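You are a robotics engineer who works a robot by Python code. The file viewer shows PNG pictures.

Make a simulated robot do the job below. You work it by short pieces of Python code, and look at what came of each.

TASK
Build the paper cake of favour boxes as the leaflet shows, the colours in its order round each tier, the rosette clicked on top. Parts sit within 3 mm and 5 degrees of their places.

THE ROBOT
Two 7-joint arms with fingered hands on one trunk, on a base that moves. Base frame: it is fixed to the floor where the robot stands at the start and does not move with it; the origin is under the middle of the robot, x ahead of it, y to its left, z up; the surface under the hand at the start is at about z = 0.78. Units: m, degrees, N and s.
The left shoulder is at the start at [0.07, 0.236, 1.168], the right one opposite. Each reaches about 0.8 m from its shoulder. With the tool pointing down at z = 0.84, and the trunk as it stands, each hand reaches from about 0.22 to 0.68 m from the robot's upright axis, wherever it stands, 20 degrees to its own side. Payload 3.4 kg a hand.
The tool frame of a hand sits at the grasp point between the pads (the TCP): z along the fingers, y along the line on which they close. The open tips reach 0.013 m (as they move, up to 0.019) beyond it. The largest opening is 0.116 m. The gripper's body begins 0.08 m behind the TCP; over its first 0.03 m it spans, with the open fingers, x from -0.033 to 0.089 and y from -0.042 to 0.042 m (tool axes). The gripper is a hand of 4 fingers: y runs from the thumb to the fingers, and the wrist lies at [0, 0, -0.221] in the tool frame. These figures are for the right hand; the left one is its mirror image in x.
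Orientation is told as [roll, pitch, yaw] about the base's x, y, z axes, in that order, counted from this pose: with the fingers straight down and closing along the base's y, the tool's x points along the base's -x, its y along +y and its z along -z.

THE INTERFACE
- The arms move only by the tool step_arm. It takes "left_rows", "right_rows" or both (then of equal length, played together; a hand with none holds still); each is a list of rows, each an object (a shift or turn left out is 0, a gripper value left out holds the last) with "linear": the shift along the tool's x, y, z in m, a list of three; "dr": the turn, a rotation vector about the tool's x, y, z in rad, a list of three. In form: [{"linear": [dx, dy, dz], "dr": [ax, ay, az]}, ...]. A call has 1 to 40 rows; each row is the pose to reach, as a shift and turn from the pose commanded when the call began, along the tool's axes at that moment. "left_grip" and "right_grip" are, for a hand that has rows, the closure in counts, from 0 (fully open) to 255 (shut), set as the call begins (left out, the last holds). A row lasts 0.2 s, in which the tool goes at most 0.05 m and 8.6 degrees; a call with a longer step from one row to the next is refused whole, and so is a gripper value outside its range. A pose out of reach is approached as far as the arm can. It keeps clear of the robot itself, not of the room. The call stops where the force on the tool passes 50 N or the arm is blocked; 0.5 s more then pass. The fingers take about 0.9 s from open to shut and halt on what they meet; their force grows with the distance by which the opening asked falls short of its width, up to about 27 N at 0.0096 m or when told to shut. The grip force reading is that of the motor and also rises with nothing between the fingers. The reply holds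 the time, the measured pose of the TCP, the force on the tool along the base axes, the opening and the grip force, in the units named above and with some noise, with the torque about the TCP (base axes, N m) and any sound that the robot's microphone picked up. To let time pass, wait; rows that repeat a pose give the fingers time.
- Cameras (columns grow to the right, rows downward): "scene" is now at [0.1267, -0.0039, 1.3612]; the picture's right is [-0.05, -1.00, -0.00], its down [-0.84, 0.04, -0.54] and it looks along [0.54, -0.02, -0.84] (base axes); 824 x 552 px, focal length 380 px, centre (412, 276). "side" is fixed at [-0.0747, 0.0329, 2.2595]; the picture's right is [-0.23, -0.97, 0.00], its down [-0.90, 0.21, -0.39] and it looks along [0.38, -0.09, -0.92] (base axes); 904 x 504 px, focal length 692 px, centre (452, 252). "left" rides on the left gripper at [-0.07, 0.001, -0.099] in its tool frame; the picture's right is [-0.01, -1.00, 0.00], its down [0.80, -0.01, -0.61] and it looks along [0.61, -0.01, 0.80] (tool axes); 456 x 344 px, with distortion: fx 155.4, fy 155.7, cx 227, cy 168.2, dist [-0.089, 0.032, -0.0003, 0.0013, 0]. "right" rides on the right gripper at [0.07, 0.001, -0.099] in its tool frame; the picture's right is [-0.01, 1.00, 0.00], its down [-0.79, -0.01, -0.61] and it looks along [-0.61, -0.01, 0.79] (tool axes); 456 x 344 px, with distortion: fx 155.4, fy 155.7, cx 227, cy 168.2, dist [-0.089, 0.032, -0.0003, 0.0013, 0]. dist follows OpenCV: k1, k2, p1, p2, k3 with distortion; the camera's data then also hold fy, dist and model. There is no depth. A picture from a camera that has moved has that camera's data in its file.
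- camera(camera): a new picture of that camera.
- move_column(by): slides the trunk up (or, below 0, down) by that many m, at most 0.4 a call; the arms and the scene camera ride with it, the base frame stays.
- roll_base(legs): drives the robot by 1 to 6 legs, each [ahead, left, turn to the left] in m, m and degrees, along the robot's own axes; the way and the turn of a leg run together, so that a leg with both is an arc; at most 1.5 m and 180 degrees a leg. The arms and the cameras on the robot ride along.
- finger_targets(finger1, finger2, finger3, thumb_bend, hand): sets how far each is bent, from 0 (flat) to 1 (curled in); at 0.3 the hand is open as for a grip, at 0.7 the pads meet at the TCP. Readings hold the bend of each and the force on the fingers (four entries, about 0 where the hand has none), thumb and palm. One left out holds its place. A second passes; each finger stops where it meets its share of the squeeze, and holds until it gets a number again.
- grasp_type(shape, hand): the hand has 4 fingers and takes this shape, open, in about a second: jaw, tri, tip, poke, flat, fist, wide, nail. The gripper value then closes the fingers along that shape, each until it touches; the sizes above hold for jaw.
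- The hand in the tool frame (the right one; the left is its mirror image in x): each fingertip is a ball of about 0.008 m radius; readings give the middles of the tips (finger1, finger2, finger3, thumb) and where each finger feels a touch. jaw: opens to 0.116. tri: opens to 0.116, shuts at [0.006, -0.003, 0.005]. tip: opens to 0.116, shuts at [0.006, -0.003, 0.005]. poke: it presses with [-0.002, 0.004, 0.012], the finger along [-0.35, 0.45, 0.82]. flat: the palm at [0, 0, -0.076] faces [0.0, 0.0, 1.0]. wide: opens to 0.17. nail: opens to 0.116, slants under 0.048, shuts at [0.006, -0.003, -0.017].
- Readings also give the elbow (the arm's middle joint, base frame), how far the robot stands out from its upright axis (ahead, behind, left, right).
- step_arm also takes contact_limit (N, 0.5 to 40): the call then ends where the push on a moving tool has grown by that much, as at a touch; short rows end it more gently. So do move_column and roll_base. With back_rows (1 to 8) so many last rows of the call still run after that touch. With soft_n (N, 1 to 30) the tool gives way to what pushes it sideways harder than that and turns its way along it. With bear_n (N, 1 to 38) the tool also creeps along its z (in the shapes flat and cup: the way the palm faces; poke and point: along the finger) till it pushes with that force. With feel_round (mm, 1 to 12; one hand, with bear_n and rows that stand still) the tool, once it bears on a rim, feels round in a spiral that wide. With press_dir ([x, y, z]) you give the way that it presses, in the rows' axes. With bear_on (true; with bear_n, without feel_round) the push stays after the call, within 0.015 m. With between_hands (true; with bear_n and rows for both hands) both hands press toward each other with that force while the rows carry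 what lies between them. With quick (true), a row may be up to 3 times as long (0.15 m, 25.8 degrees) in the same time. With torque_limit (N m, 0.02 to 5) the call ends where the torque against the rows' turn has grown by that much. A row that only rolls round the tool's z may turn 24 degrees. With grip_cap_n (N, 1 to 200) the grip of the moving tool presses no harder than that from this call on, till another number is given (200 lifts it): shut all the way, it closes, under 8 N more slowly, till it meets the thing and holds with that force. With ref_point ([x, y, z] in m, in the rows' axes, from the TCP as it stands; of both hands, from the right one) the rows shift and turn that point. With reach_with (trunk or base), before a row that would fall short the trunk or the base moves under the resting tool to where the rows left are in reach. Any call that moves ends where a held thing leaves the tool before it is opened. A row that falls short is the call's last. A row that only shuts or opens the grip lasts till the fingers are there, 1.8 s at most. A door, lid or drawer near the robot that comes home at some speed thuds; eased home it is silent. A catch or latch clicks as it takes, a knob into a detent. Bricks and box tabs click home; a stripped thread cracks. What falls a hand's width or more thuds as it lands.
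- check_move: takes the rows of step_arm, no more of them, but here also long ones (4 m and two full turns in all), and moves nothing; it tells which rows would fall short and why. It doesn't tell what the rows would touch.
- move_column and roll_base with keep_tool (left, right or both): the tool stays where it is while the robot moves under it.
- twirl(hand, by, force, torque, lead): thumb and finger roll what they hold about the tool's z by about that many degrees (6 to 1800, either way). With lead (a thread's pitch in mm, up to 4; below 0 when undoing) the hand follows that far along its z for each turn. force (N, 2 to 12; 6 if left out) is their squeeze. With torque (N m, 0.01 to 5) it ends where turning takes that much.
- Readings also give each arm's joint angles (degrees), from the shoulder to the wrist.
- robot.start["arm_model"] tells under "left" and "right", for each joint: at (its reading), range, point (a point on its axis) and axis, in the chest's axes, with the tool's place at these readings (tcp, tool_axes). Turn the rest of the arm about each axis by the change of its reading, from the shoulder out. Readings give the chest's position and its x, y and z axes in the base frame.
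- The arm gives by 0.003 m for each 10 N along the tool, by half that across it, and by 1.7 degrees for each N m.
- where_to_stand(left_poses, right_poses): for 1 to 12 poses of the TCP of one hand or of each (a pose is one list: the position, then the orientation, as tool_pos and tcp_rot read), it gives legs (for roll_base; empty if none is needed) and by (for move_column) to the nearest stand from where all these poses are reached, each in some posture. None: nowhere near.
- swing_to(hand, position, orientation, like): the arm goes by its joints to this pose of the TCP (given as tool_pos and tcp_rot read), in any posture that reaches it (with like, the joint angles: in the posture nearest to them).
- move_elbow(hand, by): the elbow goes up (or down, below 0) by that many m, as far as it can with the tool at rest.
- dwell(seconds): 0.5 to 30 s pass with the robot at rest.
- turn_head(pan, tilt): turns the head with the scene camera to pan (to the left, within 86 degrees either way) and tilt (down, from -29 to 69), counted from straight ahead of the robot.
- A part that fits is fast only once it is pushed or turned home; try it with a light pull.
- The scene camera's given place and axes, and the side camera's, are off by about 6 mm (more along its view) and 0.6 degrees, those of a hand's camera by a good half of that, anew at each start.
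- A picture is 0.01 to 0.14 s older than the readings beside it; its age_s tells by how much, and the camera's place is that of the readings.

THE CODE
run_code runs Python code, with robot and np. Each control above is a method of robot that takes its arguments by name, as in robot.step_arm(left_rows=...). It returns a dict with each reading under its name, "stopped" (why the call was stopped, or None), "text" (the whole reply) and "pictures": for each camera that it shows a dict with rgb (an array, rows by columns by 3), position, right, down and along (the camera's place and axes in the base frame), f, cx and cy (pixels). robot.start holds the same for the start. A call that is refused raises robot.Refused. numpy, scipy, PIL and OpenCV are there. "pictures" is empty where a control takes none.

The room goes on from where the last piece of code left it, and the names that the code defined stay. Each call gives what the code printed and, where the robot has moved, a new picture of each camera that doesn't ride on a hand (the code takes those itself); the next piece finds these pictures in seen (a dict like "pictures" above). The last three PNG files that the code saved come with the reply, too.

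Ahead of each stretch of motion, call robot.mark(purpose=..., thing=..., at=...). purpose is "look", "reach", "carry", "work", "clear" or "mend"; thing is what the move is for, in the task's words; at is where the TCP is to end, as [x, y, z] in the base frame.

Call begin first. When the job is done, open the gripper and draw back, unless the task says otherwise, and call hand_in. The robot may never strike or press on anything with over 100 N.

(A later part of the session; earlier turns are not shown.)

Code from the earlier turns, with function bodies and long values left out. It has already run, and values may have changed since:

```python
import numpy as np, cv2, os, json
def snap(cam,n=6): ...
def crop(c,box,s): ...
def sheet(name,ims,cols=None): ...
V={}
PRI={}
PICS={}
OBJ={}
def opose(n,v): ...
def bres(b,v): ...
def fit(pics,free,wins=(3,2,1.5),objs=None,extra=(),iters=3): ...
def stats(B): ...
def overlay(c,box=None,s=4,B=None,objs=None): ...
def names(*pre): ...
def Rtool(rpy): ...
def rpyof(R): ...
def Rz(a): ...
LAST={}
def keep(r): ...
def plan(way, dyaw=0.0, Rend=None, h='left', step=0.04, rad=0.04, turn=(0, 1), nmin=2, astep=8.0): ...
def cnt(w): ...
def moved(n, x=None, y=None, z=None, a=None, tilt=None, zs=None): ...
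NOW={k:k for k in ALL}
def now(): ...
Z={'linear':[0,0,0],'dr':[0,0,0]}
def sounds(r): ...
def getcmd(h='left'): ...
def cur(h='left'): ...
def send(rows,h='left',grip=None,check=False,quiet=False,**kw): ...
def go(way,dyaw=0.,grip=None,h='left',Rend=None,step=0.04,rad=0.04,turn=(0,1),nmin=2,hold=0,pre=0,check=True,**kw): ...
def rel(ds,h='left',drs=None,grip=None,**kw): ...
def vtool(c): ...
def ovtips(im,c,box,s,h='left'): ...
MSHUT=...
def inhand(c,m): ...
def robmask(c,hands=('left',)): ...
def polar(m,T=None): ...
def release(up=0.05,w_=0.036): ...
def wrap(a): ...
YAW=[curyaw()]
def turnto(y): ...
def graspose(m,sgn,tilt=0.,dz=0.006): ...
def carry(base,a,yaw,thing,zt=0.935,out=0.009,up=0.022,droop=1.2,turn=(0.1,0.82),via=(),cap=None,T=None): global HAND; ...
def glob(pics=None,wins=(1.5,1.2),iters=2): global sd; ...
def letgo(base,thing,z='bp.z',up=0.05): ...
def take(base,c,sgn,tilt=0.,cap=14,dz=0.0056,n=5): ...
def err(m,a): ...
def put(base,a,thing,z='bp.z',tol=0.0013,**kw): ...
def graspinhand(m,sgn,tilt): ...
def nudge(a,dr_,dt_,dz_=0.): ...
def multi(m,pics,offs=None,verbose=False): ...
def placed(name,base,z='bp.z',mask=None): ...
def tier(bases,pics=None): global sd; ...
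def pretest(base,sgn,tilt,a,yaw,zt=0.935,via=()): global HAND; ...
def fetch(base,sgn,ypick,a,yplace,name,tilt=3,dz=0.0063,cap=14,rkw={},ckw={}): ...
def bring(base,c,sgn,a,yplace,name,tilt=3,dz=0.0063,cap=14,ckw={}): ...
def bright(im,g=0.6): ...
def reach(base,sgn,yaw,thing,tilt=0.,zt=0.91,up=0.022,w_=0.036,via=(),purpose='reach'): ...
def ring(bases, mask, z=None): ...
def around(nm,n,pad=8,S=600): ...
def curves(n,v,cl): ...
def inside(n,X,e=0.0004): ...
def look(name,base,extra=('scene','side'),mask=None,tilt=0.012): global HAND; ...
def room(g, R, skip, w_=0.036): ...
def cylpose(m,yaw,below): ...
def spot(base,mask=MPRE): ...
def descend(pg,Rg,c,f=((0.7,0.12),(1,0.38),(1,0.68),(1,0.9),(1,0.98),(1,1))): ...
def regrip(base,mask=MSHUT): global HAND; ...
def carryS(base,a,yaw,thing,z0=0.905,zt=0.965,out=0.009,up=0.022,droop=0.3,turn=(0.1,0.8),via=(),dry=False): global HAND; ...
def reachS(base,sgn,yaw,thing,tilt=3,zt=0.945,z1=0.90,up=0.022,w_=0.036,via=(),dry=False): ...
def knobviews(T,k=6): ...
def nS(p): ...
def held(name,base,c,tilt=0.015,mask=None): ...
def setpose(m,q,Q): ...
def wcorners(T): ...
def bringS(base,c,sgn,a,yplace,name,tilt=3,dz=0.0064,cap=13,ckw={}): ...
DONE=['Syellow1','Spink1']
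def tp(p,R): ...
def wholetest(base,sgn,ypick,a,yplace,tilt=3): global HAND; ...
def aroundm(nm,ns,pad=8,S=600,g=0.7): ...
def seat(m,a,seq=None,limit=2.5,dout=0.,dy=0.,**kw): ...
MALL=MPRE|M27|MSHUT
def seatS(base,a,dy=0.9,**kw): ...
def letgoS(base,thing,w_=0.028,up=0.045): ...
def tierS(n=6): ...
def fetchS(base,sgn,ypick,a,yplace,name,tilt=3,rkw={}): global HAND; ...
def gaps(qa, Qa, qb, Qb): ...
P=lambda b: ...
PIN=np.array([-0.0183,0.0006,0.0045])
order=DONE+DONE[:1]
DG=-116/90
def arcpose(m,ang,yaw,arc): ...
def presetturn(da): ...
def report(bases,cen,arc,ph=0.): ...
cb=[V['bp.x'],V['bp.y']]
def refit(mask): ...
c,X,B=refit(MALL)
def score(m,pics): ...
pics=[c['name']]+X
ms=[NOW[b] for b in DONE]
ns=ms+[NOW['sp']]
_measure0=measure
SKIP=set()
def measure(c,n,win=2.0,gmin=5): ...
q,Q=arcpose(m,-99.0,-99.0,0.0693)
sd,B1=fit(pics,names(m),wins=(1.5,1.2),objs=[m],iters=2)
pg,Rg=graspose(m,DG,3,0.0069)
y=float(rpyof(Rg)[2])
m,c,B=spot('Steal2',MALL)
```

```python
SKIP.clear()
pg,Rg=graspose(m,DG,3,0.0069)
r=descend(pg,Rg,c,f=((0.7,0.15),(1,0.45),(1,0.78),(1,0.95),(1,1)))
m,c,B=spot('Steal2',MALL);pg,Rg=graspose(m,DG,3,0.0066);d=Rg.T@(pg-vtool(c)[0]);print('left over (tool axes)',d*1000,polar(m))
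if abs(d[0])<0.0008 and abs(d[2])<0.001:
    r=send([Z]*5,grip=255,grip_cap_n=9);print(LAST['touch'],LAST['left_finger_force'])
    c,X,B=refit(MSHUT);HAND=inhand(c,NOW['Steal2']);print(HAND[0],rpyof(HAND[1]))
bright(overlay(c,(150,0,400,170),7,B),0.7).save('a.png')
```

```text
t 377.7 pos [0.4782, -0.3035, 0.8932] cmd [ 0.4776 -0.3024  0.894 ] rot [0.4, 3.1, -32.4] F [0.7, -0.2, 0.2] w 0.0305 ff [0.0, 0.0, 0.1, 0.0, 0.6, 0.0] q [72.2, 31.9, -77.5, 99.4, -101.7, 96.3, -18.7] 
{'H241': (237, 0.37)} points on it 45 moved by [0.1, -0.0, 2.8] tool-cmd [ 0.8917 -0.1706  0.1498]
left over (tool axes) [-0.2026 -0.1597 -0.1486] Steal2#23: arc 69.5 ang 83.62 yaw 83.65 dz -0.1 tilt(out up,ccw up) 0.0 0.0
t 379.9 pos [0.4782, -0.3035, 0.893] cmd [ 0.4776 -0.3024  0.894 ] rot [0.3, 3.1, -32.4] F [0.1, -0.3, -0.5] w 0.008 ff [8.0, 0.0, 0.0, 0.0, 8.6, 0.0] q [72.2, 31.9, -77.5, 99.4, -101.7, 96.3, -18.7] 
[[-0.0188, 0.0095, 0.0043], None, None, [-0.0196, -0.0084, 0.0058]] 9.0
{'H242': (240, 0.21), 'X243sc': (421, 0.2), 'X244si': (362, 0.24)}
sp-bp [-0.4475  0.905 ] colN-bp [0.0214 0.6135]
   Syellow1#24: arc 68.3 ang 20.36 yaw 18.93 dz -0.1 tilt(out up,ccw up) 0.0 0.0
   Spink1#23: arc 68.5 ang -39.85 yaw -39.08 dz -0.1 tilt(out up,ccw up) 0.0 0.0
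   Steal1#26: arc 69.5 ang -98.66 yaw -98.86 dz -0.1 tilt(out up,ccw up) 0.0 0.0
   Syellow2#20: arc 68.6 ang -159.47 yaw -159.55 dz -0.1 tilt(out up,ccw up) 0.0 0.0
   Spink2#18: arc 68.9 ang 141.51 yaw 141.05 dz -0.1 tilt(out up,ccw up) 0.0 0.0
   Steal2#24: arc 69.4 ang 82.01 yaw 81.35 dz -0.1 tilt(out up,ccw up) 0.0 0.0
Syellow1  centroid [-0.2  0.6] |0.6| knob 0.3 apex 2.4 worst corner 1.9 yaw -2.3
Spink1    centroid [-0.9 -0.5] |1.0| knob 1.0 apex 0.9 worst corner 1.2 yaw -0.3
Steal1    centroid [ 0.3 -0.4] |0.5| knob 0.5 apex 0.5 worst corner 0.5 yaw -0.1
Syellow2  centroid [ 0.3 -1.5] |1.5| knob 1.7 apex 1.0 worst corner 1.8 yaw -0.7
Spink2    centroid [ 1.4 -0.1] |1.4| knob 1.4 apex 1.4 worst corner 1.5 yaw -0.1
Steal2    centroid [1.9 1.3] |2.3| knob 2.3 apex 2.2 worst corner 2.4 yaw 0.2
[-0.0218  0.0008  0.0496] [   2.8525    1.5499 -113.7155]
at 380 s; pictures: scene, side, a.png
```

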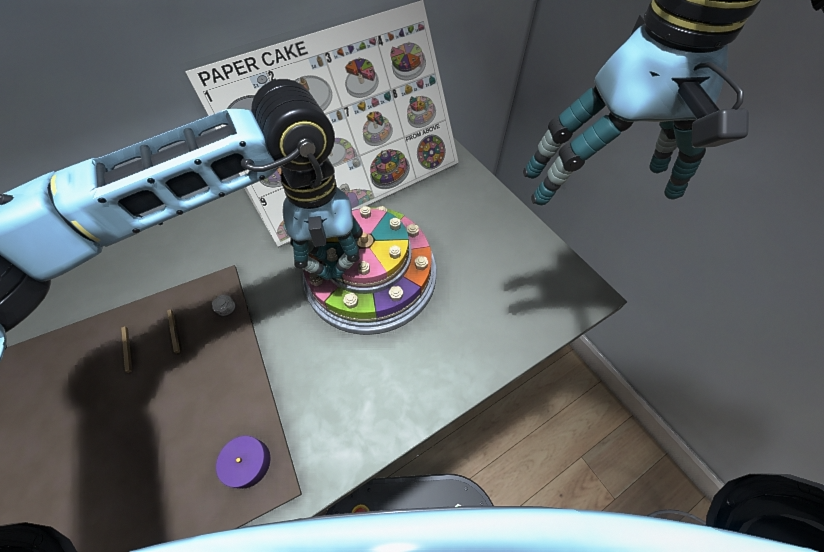

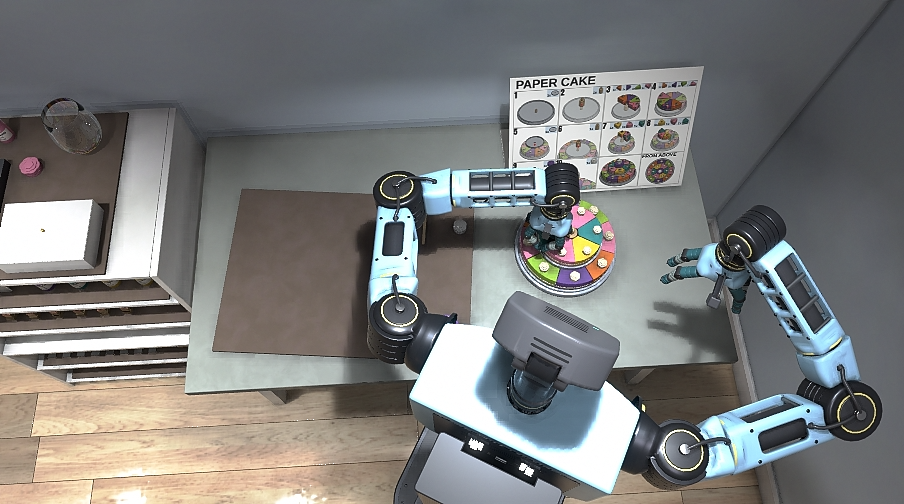

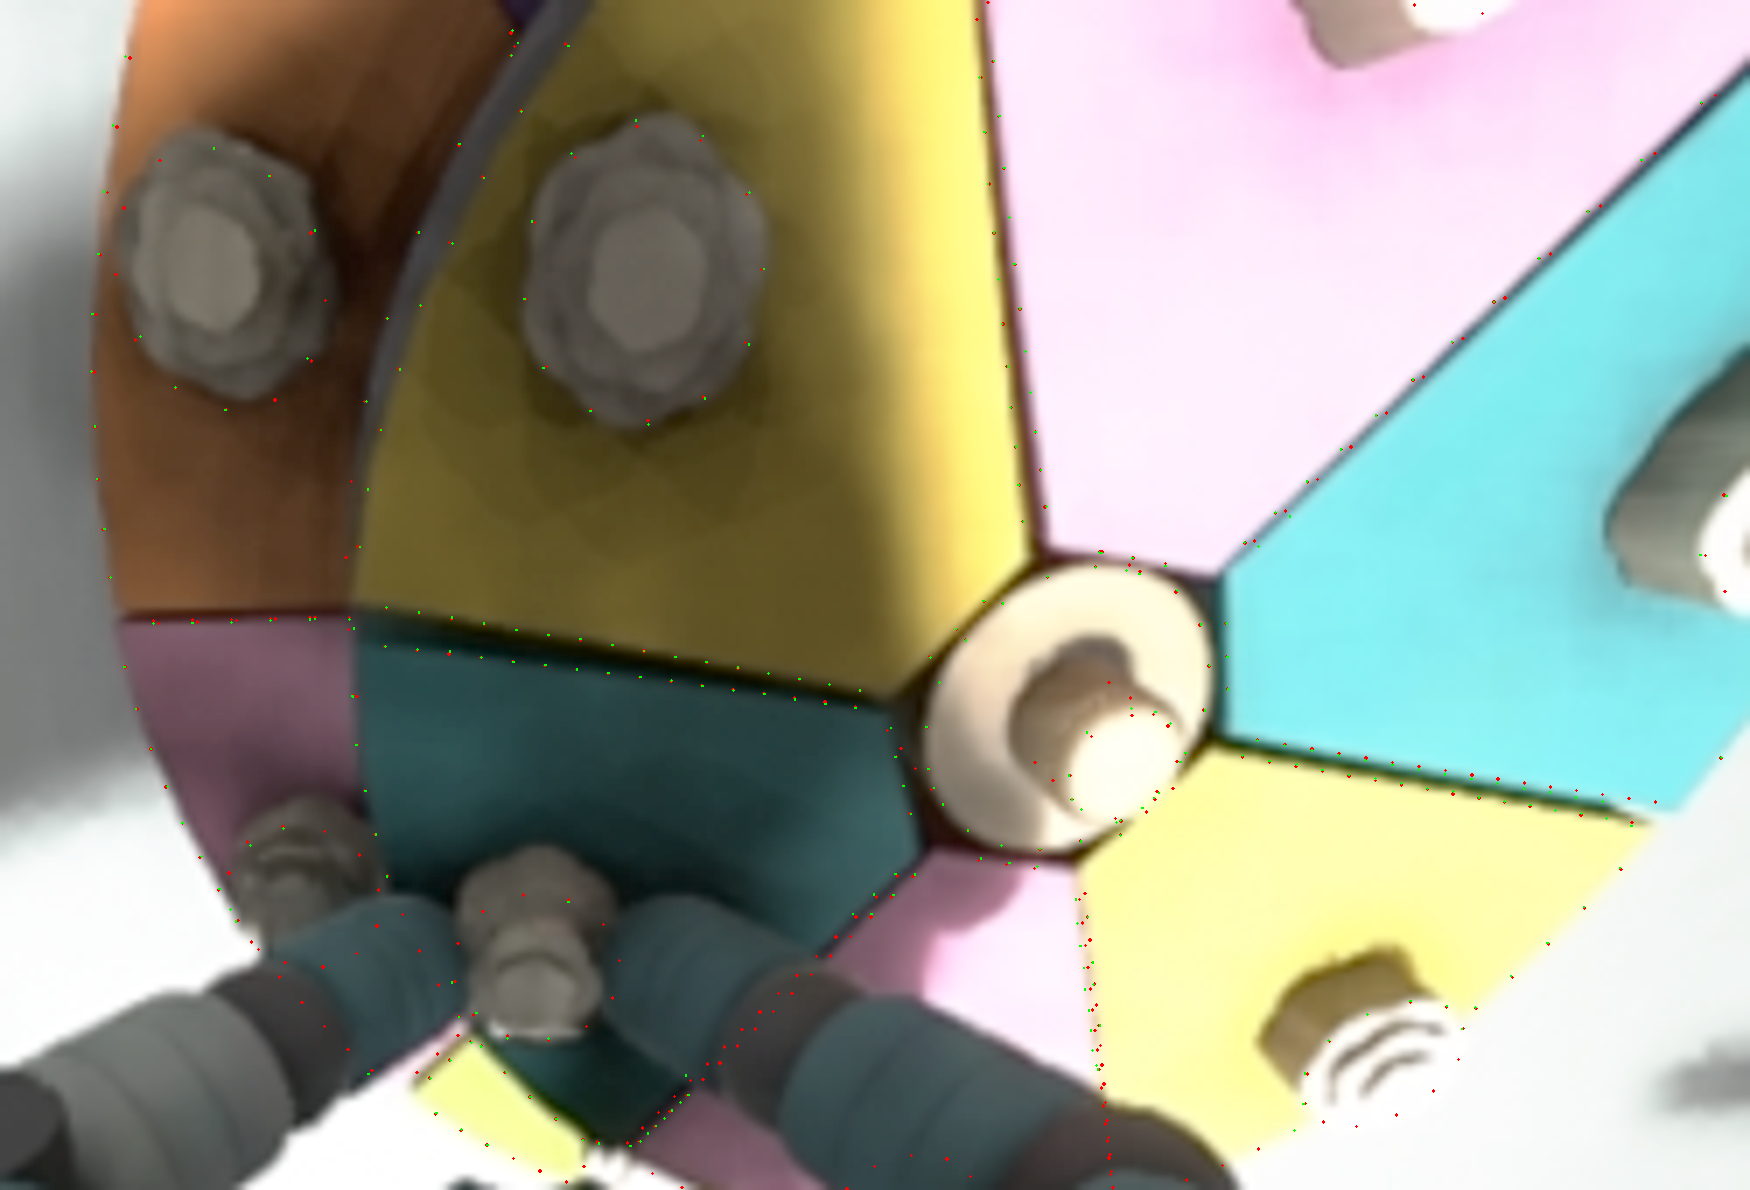

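```python
d=Rz(81.5)@np.array([-0.0016,-0.0006,0.0003])
r=rel([d*0.5,d,d],contact_limit=2)
q=opose(NOW['Steal2'],V)[0]+d;moved(NOW['Steal2'],q[0],q[1])
c,X,B=refit(MSHUT);HAND=inhand(c,NOW['Steal2']);print(HAND[0],rpyof(HAND[1]))
bright(overlay(c,(150,0,400,170),7,B),0.7).save('a.png')
```

```text
t 380.7 pos [0.4779, -0.3041, 0.8942] cmd [ 0.478  -0.304   0.8943] rot [0.3, 3.1, -32.4] F [0.1, -0.3, -0.3] w 0.0077 ff [8.1, 0.0, 0.0, 0.0, 8.3, 0.0] q [72.3, 31.5, -77.5, 99.0, -101.7, 96.4, -18.7] 
{'H245': (245, 0.17), 'X246sc': (420, 0.2), 'X247si': (361, 0.25)}
sp-bp [-0.4379  0.9088] colN-bp [-0.1139  0.7939]
   Syellow1#25: arc 68.3 ang 20.63 yaw 19.08 dz -0.1 tilt(out up,ccw up) 0.0 0.0
   Spink1#24: arc 68.2 ang -39.76 yaw -39.18 dz -0.1 tilt(out up,ccw up) 0.0 0.0
   Steal1#27: arc 69.4 ang -99.52 yaw -99.76 dz -0.1 tilt(out up,ccw up) 0.0 0.0
   Syellow2#21: arc 68.7 ang -159.62 yaw -159.50 dz -0.1 tilt(out up,ccw up) 0.0 0.0
   Spink2#19: arc 68.8 ang 141.93 yaw 140.49 dz -0.1 tilt(out up,ccw up) 0.0 0.0
   Steal2#26: arc 68.0 ang 82.21 yaw 80.43 dz -0.1 tilt(out up,ccw up) 0.0 0.0
Syellow1  centroid [-0.2  0.8] |0.8| knob 0.5 apex 2.5 worst corner 2.0 yaw -2.1
Spink1    centroid [-1.1 -0.4] |1.2| knob 1.2 apex 1.1 worst corner 1.4 yaw -0.4
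Steal1    centroid [ 0.2 -1.1] |1.1| knob 1.3 apex 0.4 worst corner 1.6 yaw -1.0
Syellow2  centroid [ 0.4 -1.7] |1.7| knob 1.8 apex 1.2 worst corner 2.0 yaw -0.7
Spink2    centroid [1.3 0.4] |1.4| knob 1.3 apex 1.6 worst corner 1.7 yaw -0.7
Steal2    centroid [0.4 1.7] |1.7| knob 1.6 apex 2.3 worst corner 2.1 yaw -0.8
[-0.0217  0.0009  0.0501] [   2.9294    1.4739 -112.8434]
at 381 s; pictures: scene, side, a.png
```

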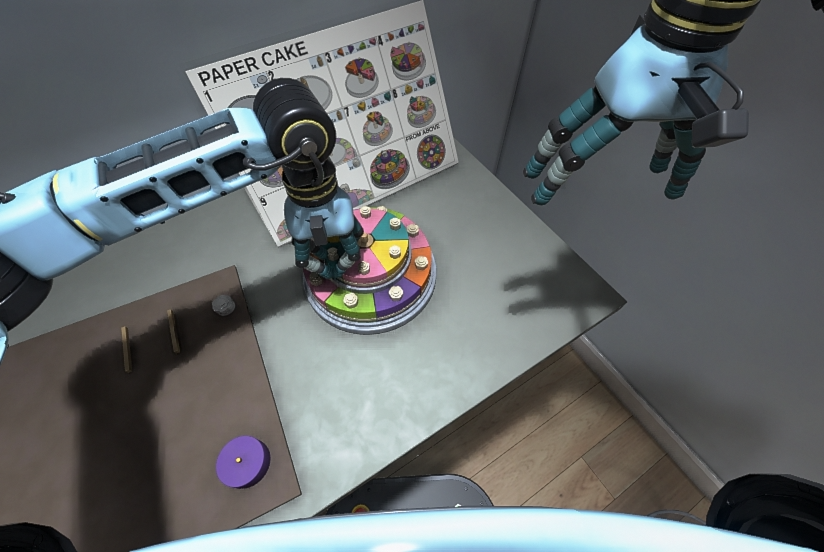

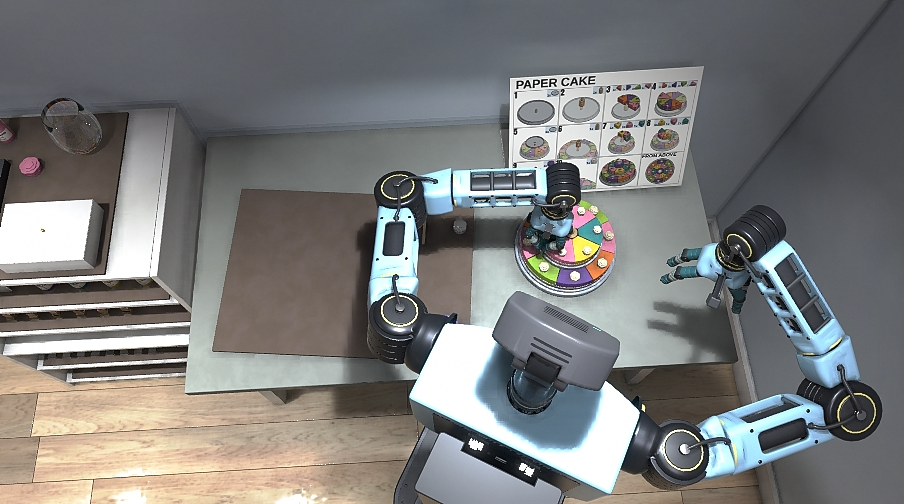

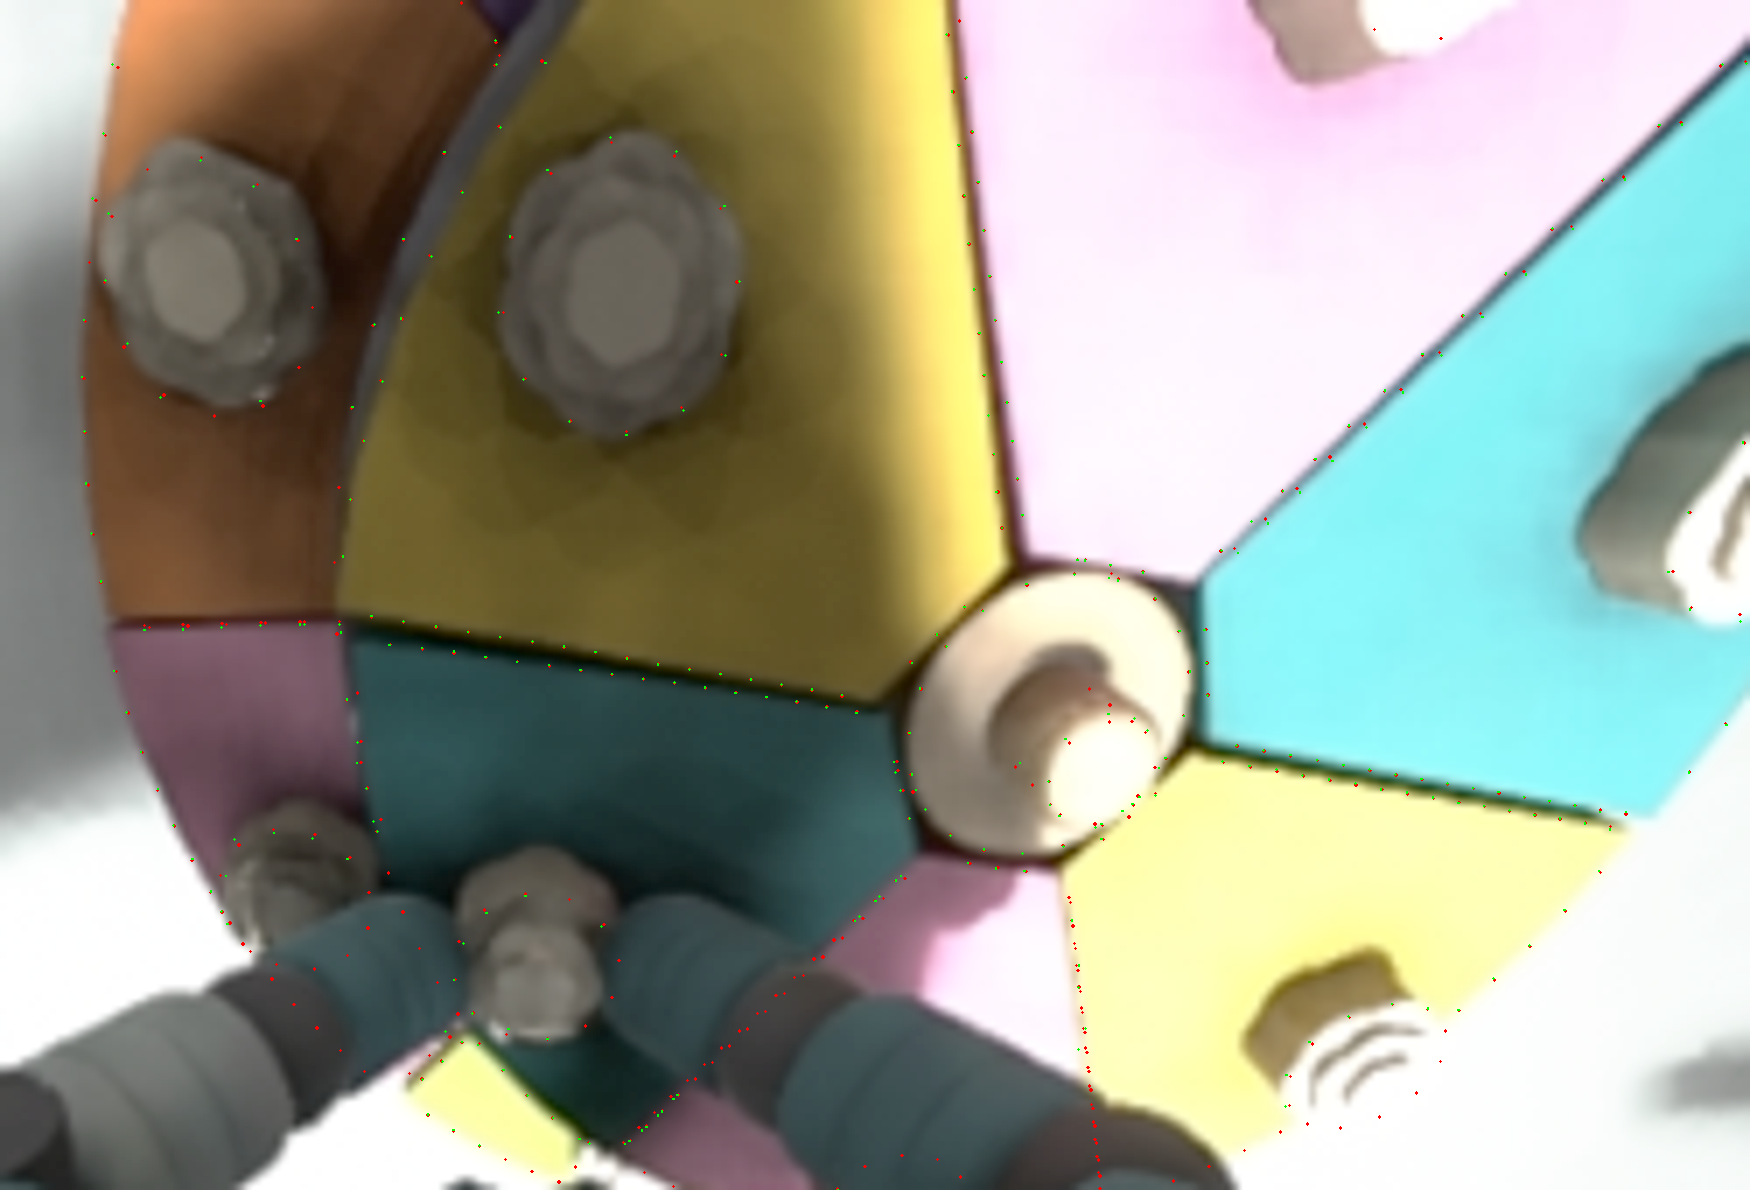

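```python
p=cur()[0];robot.mark(purpose='clear',thing='small teal wedge',at=[float(p[0]),float(p[1]),float(p[2]+0.042)])
r=release(0.042,0.030)
c,X,B=refit(MALL)
for a_,b_2 in zip(order,order[1:]): print(a_,b_2,gaps(*P(a_),*P(b_2)))
bright(overlay(c,(150,0,400,170),7,B),0.7).save('a.png')
```

```text
t 383.4 pos [0.4782, -0.3058, 0.9367] cmd [ 0.478  -0.304   0.9363] rot [0.3, 2.9, -32.4] F [0.6, 0.1, 0.2] w 0.0297 ff [0.0, 0.0, 0.1, 0.0, 0.0, 0.0] q [76.0, 31.3, -74.7, 99.8, -97.8, 100.7, -17.7] 
{'H248': (306, 0.25), 'X249sc': (490, 0.19), 'X250si': (373, 0.22)}
sp-bp [-0.4267  0.9291] colN-bp [-0.1399  0.6436]
   Syellow1#26: arc 68.2 ang 20.62 yaw 19.26 dz -0.1 tilt(out up,ccw up) 0.0 0.0
   Spink1#25: arc 68.4 ang -40.02 yaw -39.20 dz -0.1 tilt(out up,ccw up) 0.0 0.0
   Steal1#28: arc 69.5 ang -98.59 yaw -99.17 dz -0.1 tilt(out up,ccw up) 0.0 0.0
   Syellow2#22: arc 68.6 ang -159.71 yaw -159.20 dz -0.1 tilt(out up,ccw up) 0.0 0.0
   Spink2#20: arc 69.4 ang 141.52 yaw 141.53 dz -0.1 tilt(out up,ccw up) 0.0 0.0
   Steal2#27: arc 67.6 ang 82.52 yaw 80.42 dz -0.1 tilt(out up,ccw up) 0.0 0.0
Syellow1  centroid [-0.3  0.8] |0.8| knob 0.5 apex 2.3 worst corner 1.9 yaw -1.9
Spink1    centroid [-0.9 -0.6] |1.1| knob 1.1 apex 0.9 worst corner 1.3 yaw -0.4
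Steal1    centroid [ 0.2 -0.3] |0.4| knob 0.4 apex 0.2 worst corner 0.6 yaw -0.4
Syellow2  centroid [ 0.3 -1.8] |1.9| knob 1.9 apex 1.6 worst corner 2.0 yaw -0.4
Spink2    centroid [ 1.9 -0.2] |1.9| knob 1.9 apex 2.0 worst corner 2.1 yaw 0.3
Steal2    centroid [0.1 1.9] |1.9| knob 1.8 apex 2.5 worst corner 2.4 yaw -0.8
Syellow1 Spink1 [0.7, 2.1]
Spink1 Steal1 [0.1, 0.2]
Steal1 Syellow2 [2.4, 2.4]
Syellow2 Spink2 [0.1, 0.8]
Spink2 Steal2 [0.5, -0.4]
Steal2 Syellow1 [2.3, 1.3]
at 383 s; pictures: scene, side, a.png
```

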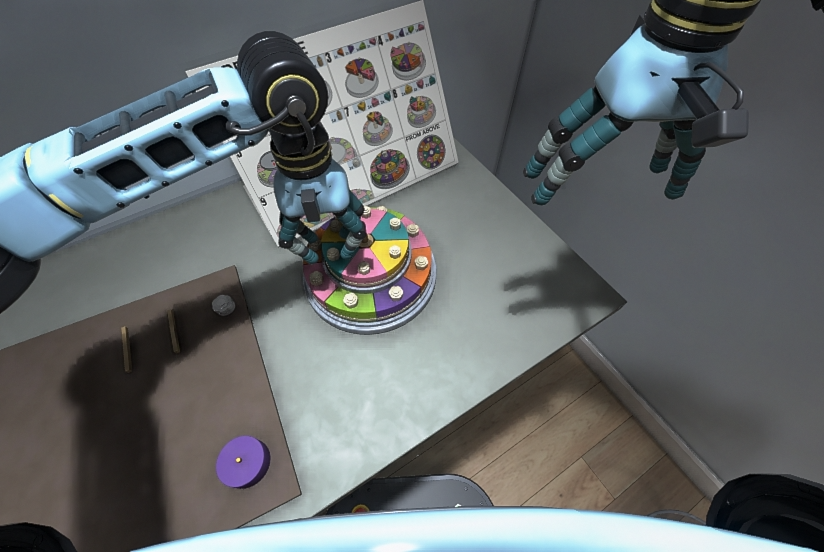

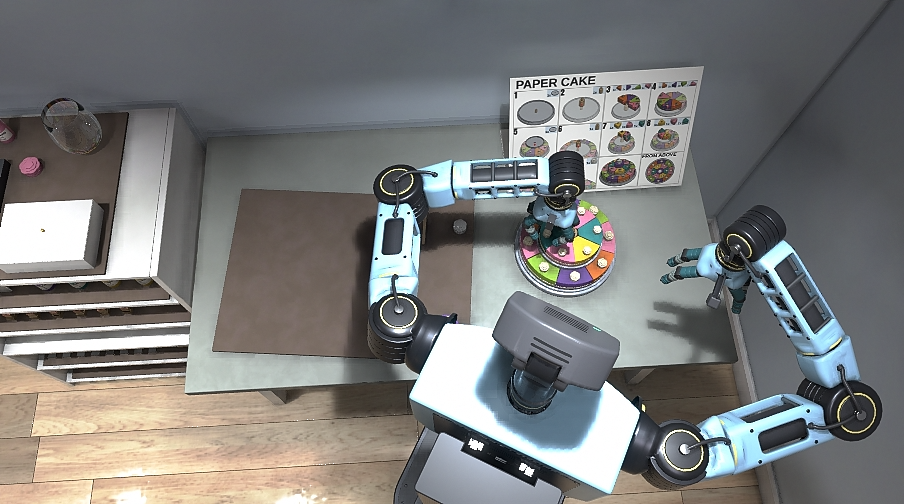

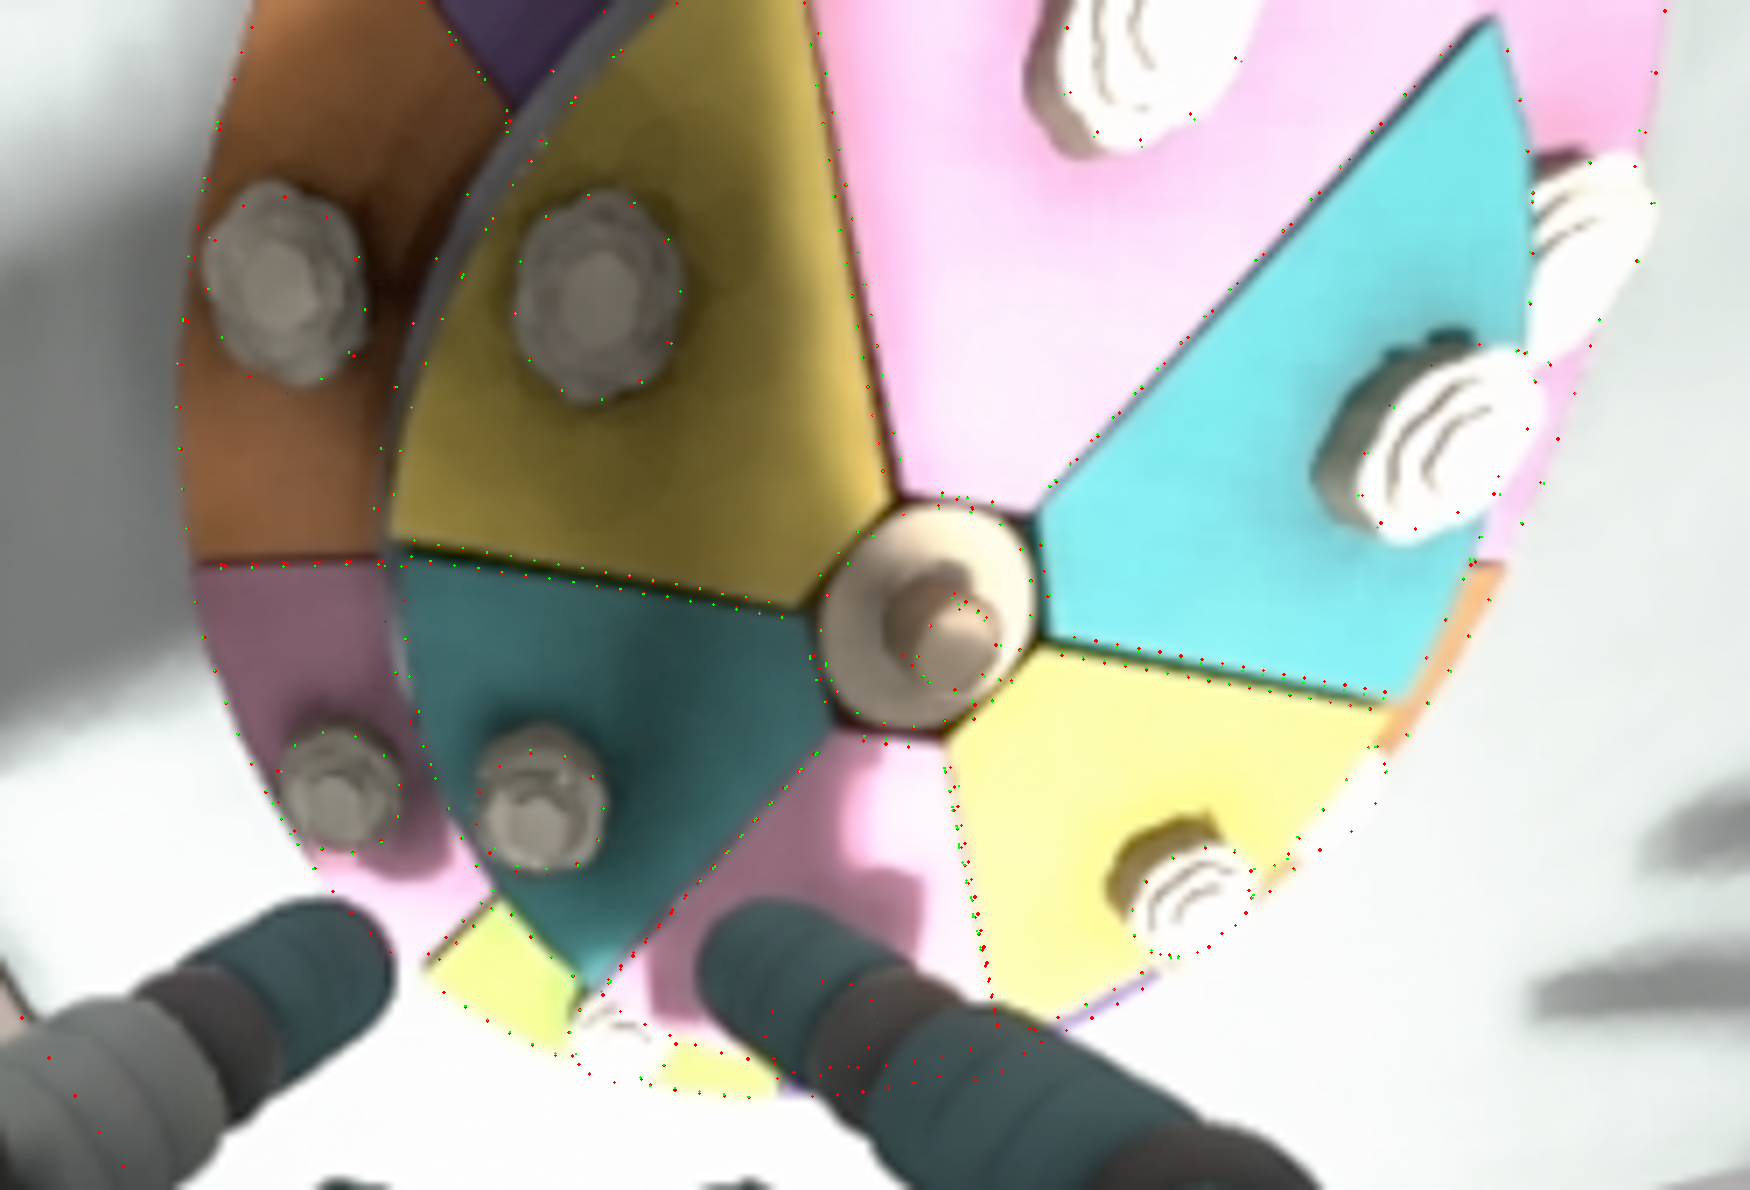

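```python
m=NOW['box'];qb=opose(m,V)[0];Rb=Rtool([0,0,-9]);pb=qb+[0,0,V['box.h']-0.009+0.005];print(pb)
p0=cur()[0]
rows=plan([[p0[0]-0.02,p0[1]+0.05,0.935],[pb[0],pb[1],0.89],pb],turnto(-9),Rb,rad=0.04)
print(robot.check_move(left_rows=rows)['text'][:1500])
print(robot.where_to_stand(left_poses=[tp(pb,Rb),tp(pb+[0,0,0.08],Rb),tp(np.array([0.488,-0.368,0.95]),Rb),tp(np.array([0.575,-0.142,0.802]),Rb)])['text'])
print(LAST['chest position'],LAST['trunk travel left (down, up)'],LAST['left_elbow'])
```

```text
[ 0.356  -0.0547  0.8113]
left hand would fall short: row 6, 7, 8, 9, 10, 11 (row 6: joint 4 at its end (1 is at the shoulder); short by 0.008 m and 1.0 degrees; the last pose is in reach with the trunk moved by 0.1 m; with reach_with the robot looks for a place from which the rows are in reach)
left fingertips at the last pose, as now bent (base frame): [[0.378, -0.035, 0.806], [0.341, -0.029, 0.806], [0.334, -0.074, 0.806], [0.371, -0.08, 0.806]]
legs: [[0.0, 0.0, -15.0]]
by: 0.2
[0.0686, -0.0984, 1.1645] [-0.672, 0.268] [0.5317, -0.0087, 1.1132]
at 383 s; pictures: scene, side
```

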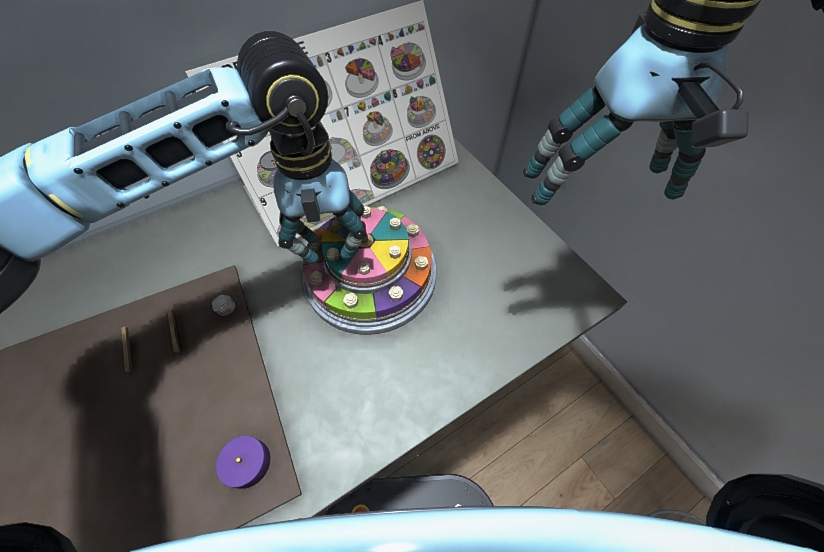

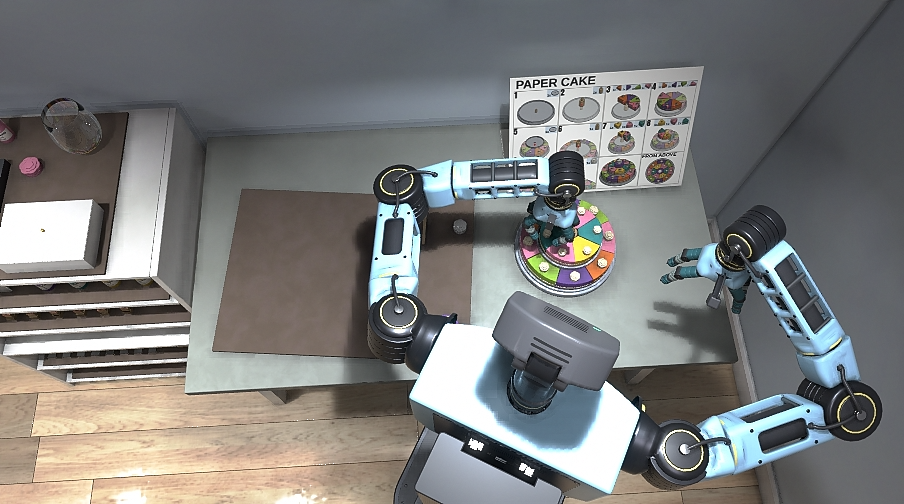

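```python
robot.mark(purpose='reach',thing='round box',at=[float(x) for x in pb])
r=robot.move_column(by=0.14,keep_tool='left');keep(r);print(r['stopped'],r['t'],r['chest position'],r['left_tool_pos'],r['left_tcp_rot'],r['left_joint angles'],r['left_elbow'],sounds(r))
print(getcmd());p0=cur()[0]
for y in(-9,-30):
    Rb=Rtool([0,0,y])
    rows=plan([[p0[0]-0.02,p0[1]+0.06,0.935],[pb[0]+0.003,pb[1]-0.008,0.875],pb+[0,0,0.035],pb],turnto(y),Rb,rad=0.04)
    print(y,robot.check_move(left_rows=rows)['text'][:500])
```

```text
None 386.1 [0.069, -0.0979, 1.3082] [0.4784, -0.3055, 0.9364] [0.4, 3.1, -32.3] [63.8, 29.5, -83.4, 92.0, -110.3, 85.6, -22.1] [0.5159, -0.009, 1.2014] []
(array([ 0.4777, -0.3047,  0.9371]), array([  0.1146,   3.0198, -32.4253]))
-9 every row is in reach
left fingertips at the last pose, as now bent (base frame): [[0.379, -0.035, 0.806], [0.341, -0.029, 0.806], [0.334, -0.074, 0.806], [0.371, -0.08, 0.806]]
-30 every row is in reach
left fingertips at the last pose, as now bent (base frame): [[0.384, -0.044, 0.806], [0.351, -0.025, 0.806], [0.328, -0.065, 0.806], [0.361, -0.084, 0.806]]
at 386 s; pictures: scene, side
```

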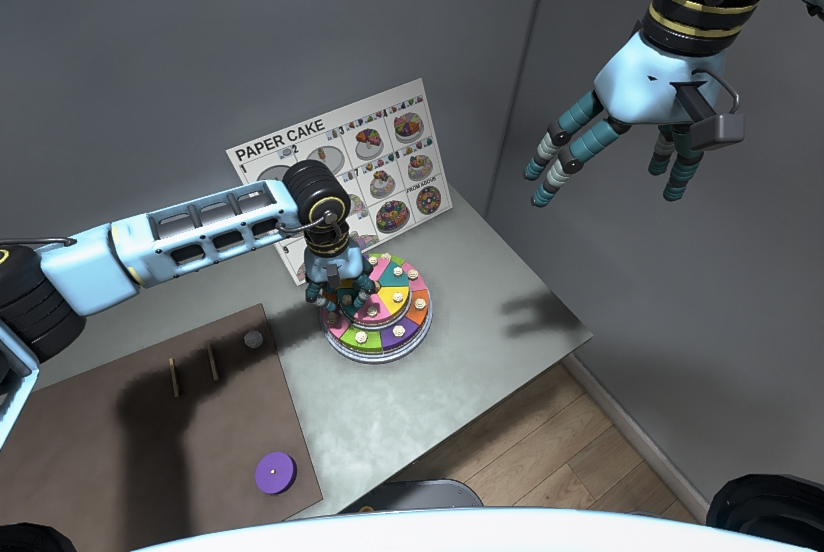

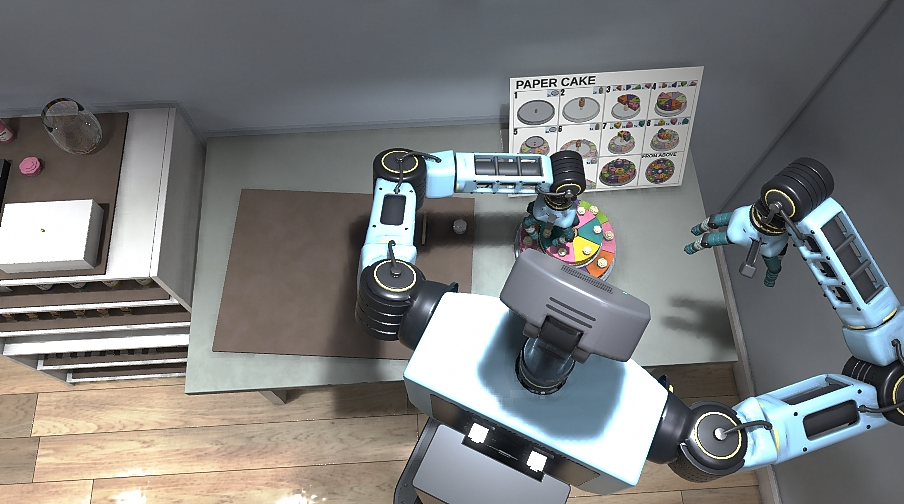

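```python
_robmask0=robmask
def robmask(c,hands=('left',)):
    m=_robmask0(c,hands)
    if c['cam']=='side' and LAST['chest position'][2]>1.25:
        mm=np.zeros(m.shape,np.uint8);cv2.fillPoly(mm,[np.array([(514,246),(560,256),(640,282),(655,315),(660,504),(395,504),(400,380),(440,288),(498,290)],np.int32)],1);m=m|mm.astype(bool)
    return m
Rb=Rtool([0,0,-9]);p0=cur()[0]
r=go([[p0[0]-0.02,p0[1]+0.06,0.935],[pb[0]+0.003,pb[1]-0.008,0.875],pb+[0,0,0.028]],dyaw=turnto(-9),Rend=Rb,rad=0.04,turn=(0,0.85),grip=cnt(0.070));YAW[0]=-9
c=snap('left',8);cB=c;ovtips(crop(c,(0,0,456,344),3),c,(0,0,456,344),3).save('a.png')
```

```text
t 389.3 pos [0.3563, -0.056, 0.8377] cmd [ 0.356  -0.0547  0.8393] rot [0.0, 0.0, -8.9] F [-0.2, -1.3, -0.7] w 0.0702 ff [0.1, 0.1, 0.0, 0.0, 0.0, 0.0] q [35.3, 67.4, -97.8, 133.9, -149.5, 67.9, 20.2] 
Traceback (most recent call last):
  File "code143", line 10, in <module>
    c=snap('left',8);cB=c;ovtips(crop(c,(0,0,456,344),3),c,(0,0,456,344),3).save('a.png')
                          ~~~~~~^^^^^^^^^^^^^^^^^^^^^^^^^^^^^^^^^^^^^^^^^^^
  File "code29", line 40, in ovtips
    for u in (pj(c,tipsil(c,LAST[h+'_fingertips'],vtool(c)))-box[:2])*s: d.ellipse([u[0]-1.5,u[1]-1.5,u[0]+1.5,u[1]+1.5],fill=(255,255,0))
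                                                  ~~~~~^^^
  File "code29", line 36, in vtool
    p,R=toolof(c); n=c['name']; dp=np.array([V[f'{n}.pt{a}'] for a in 'xyz']); dR=cv2.Rodrigues(np.array([V[f'{n}.pr{a}'] for a in 'xyz']))[0]
                     ~^^^^^^^^
KeyError: 'name'
at 389 s; pictures: scene, side
```

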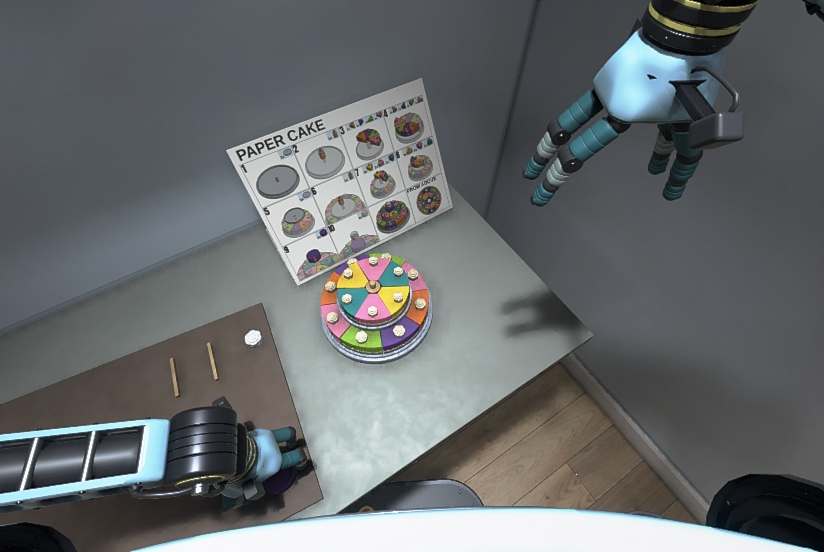

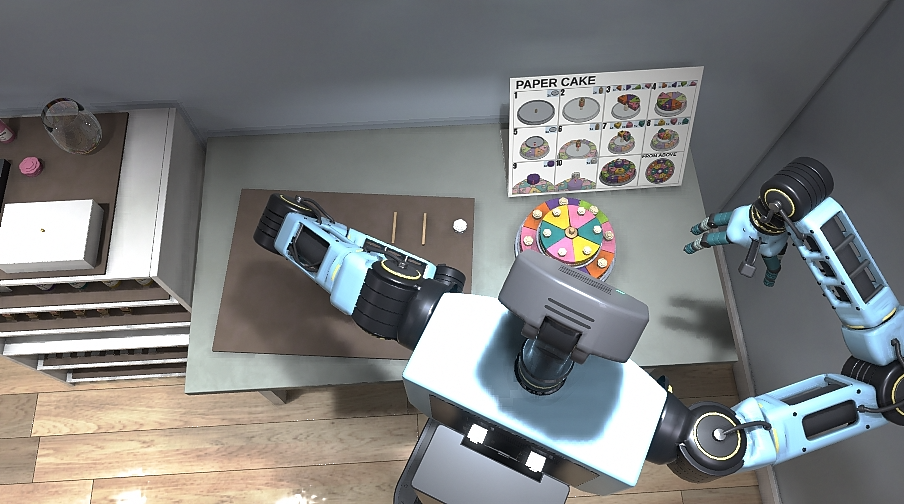

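```python
crop(cB,(0,0,456,344),3).save('a.png');print(LAST['left_fingertips'])
```

```text
[[-0.0197, 0.0427, 0.0049], [0.0186, 0.0436, 0.0041], [0.0196, -0.0426, 0.004], [-0.0191, -0.043, 0.0053]]
at 389 s; pictures: a.png
```

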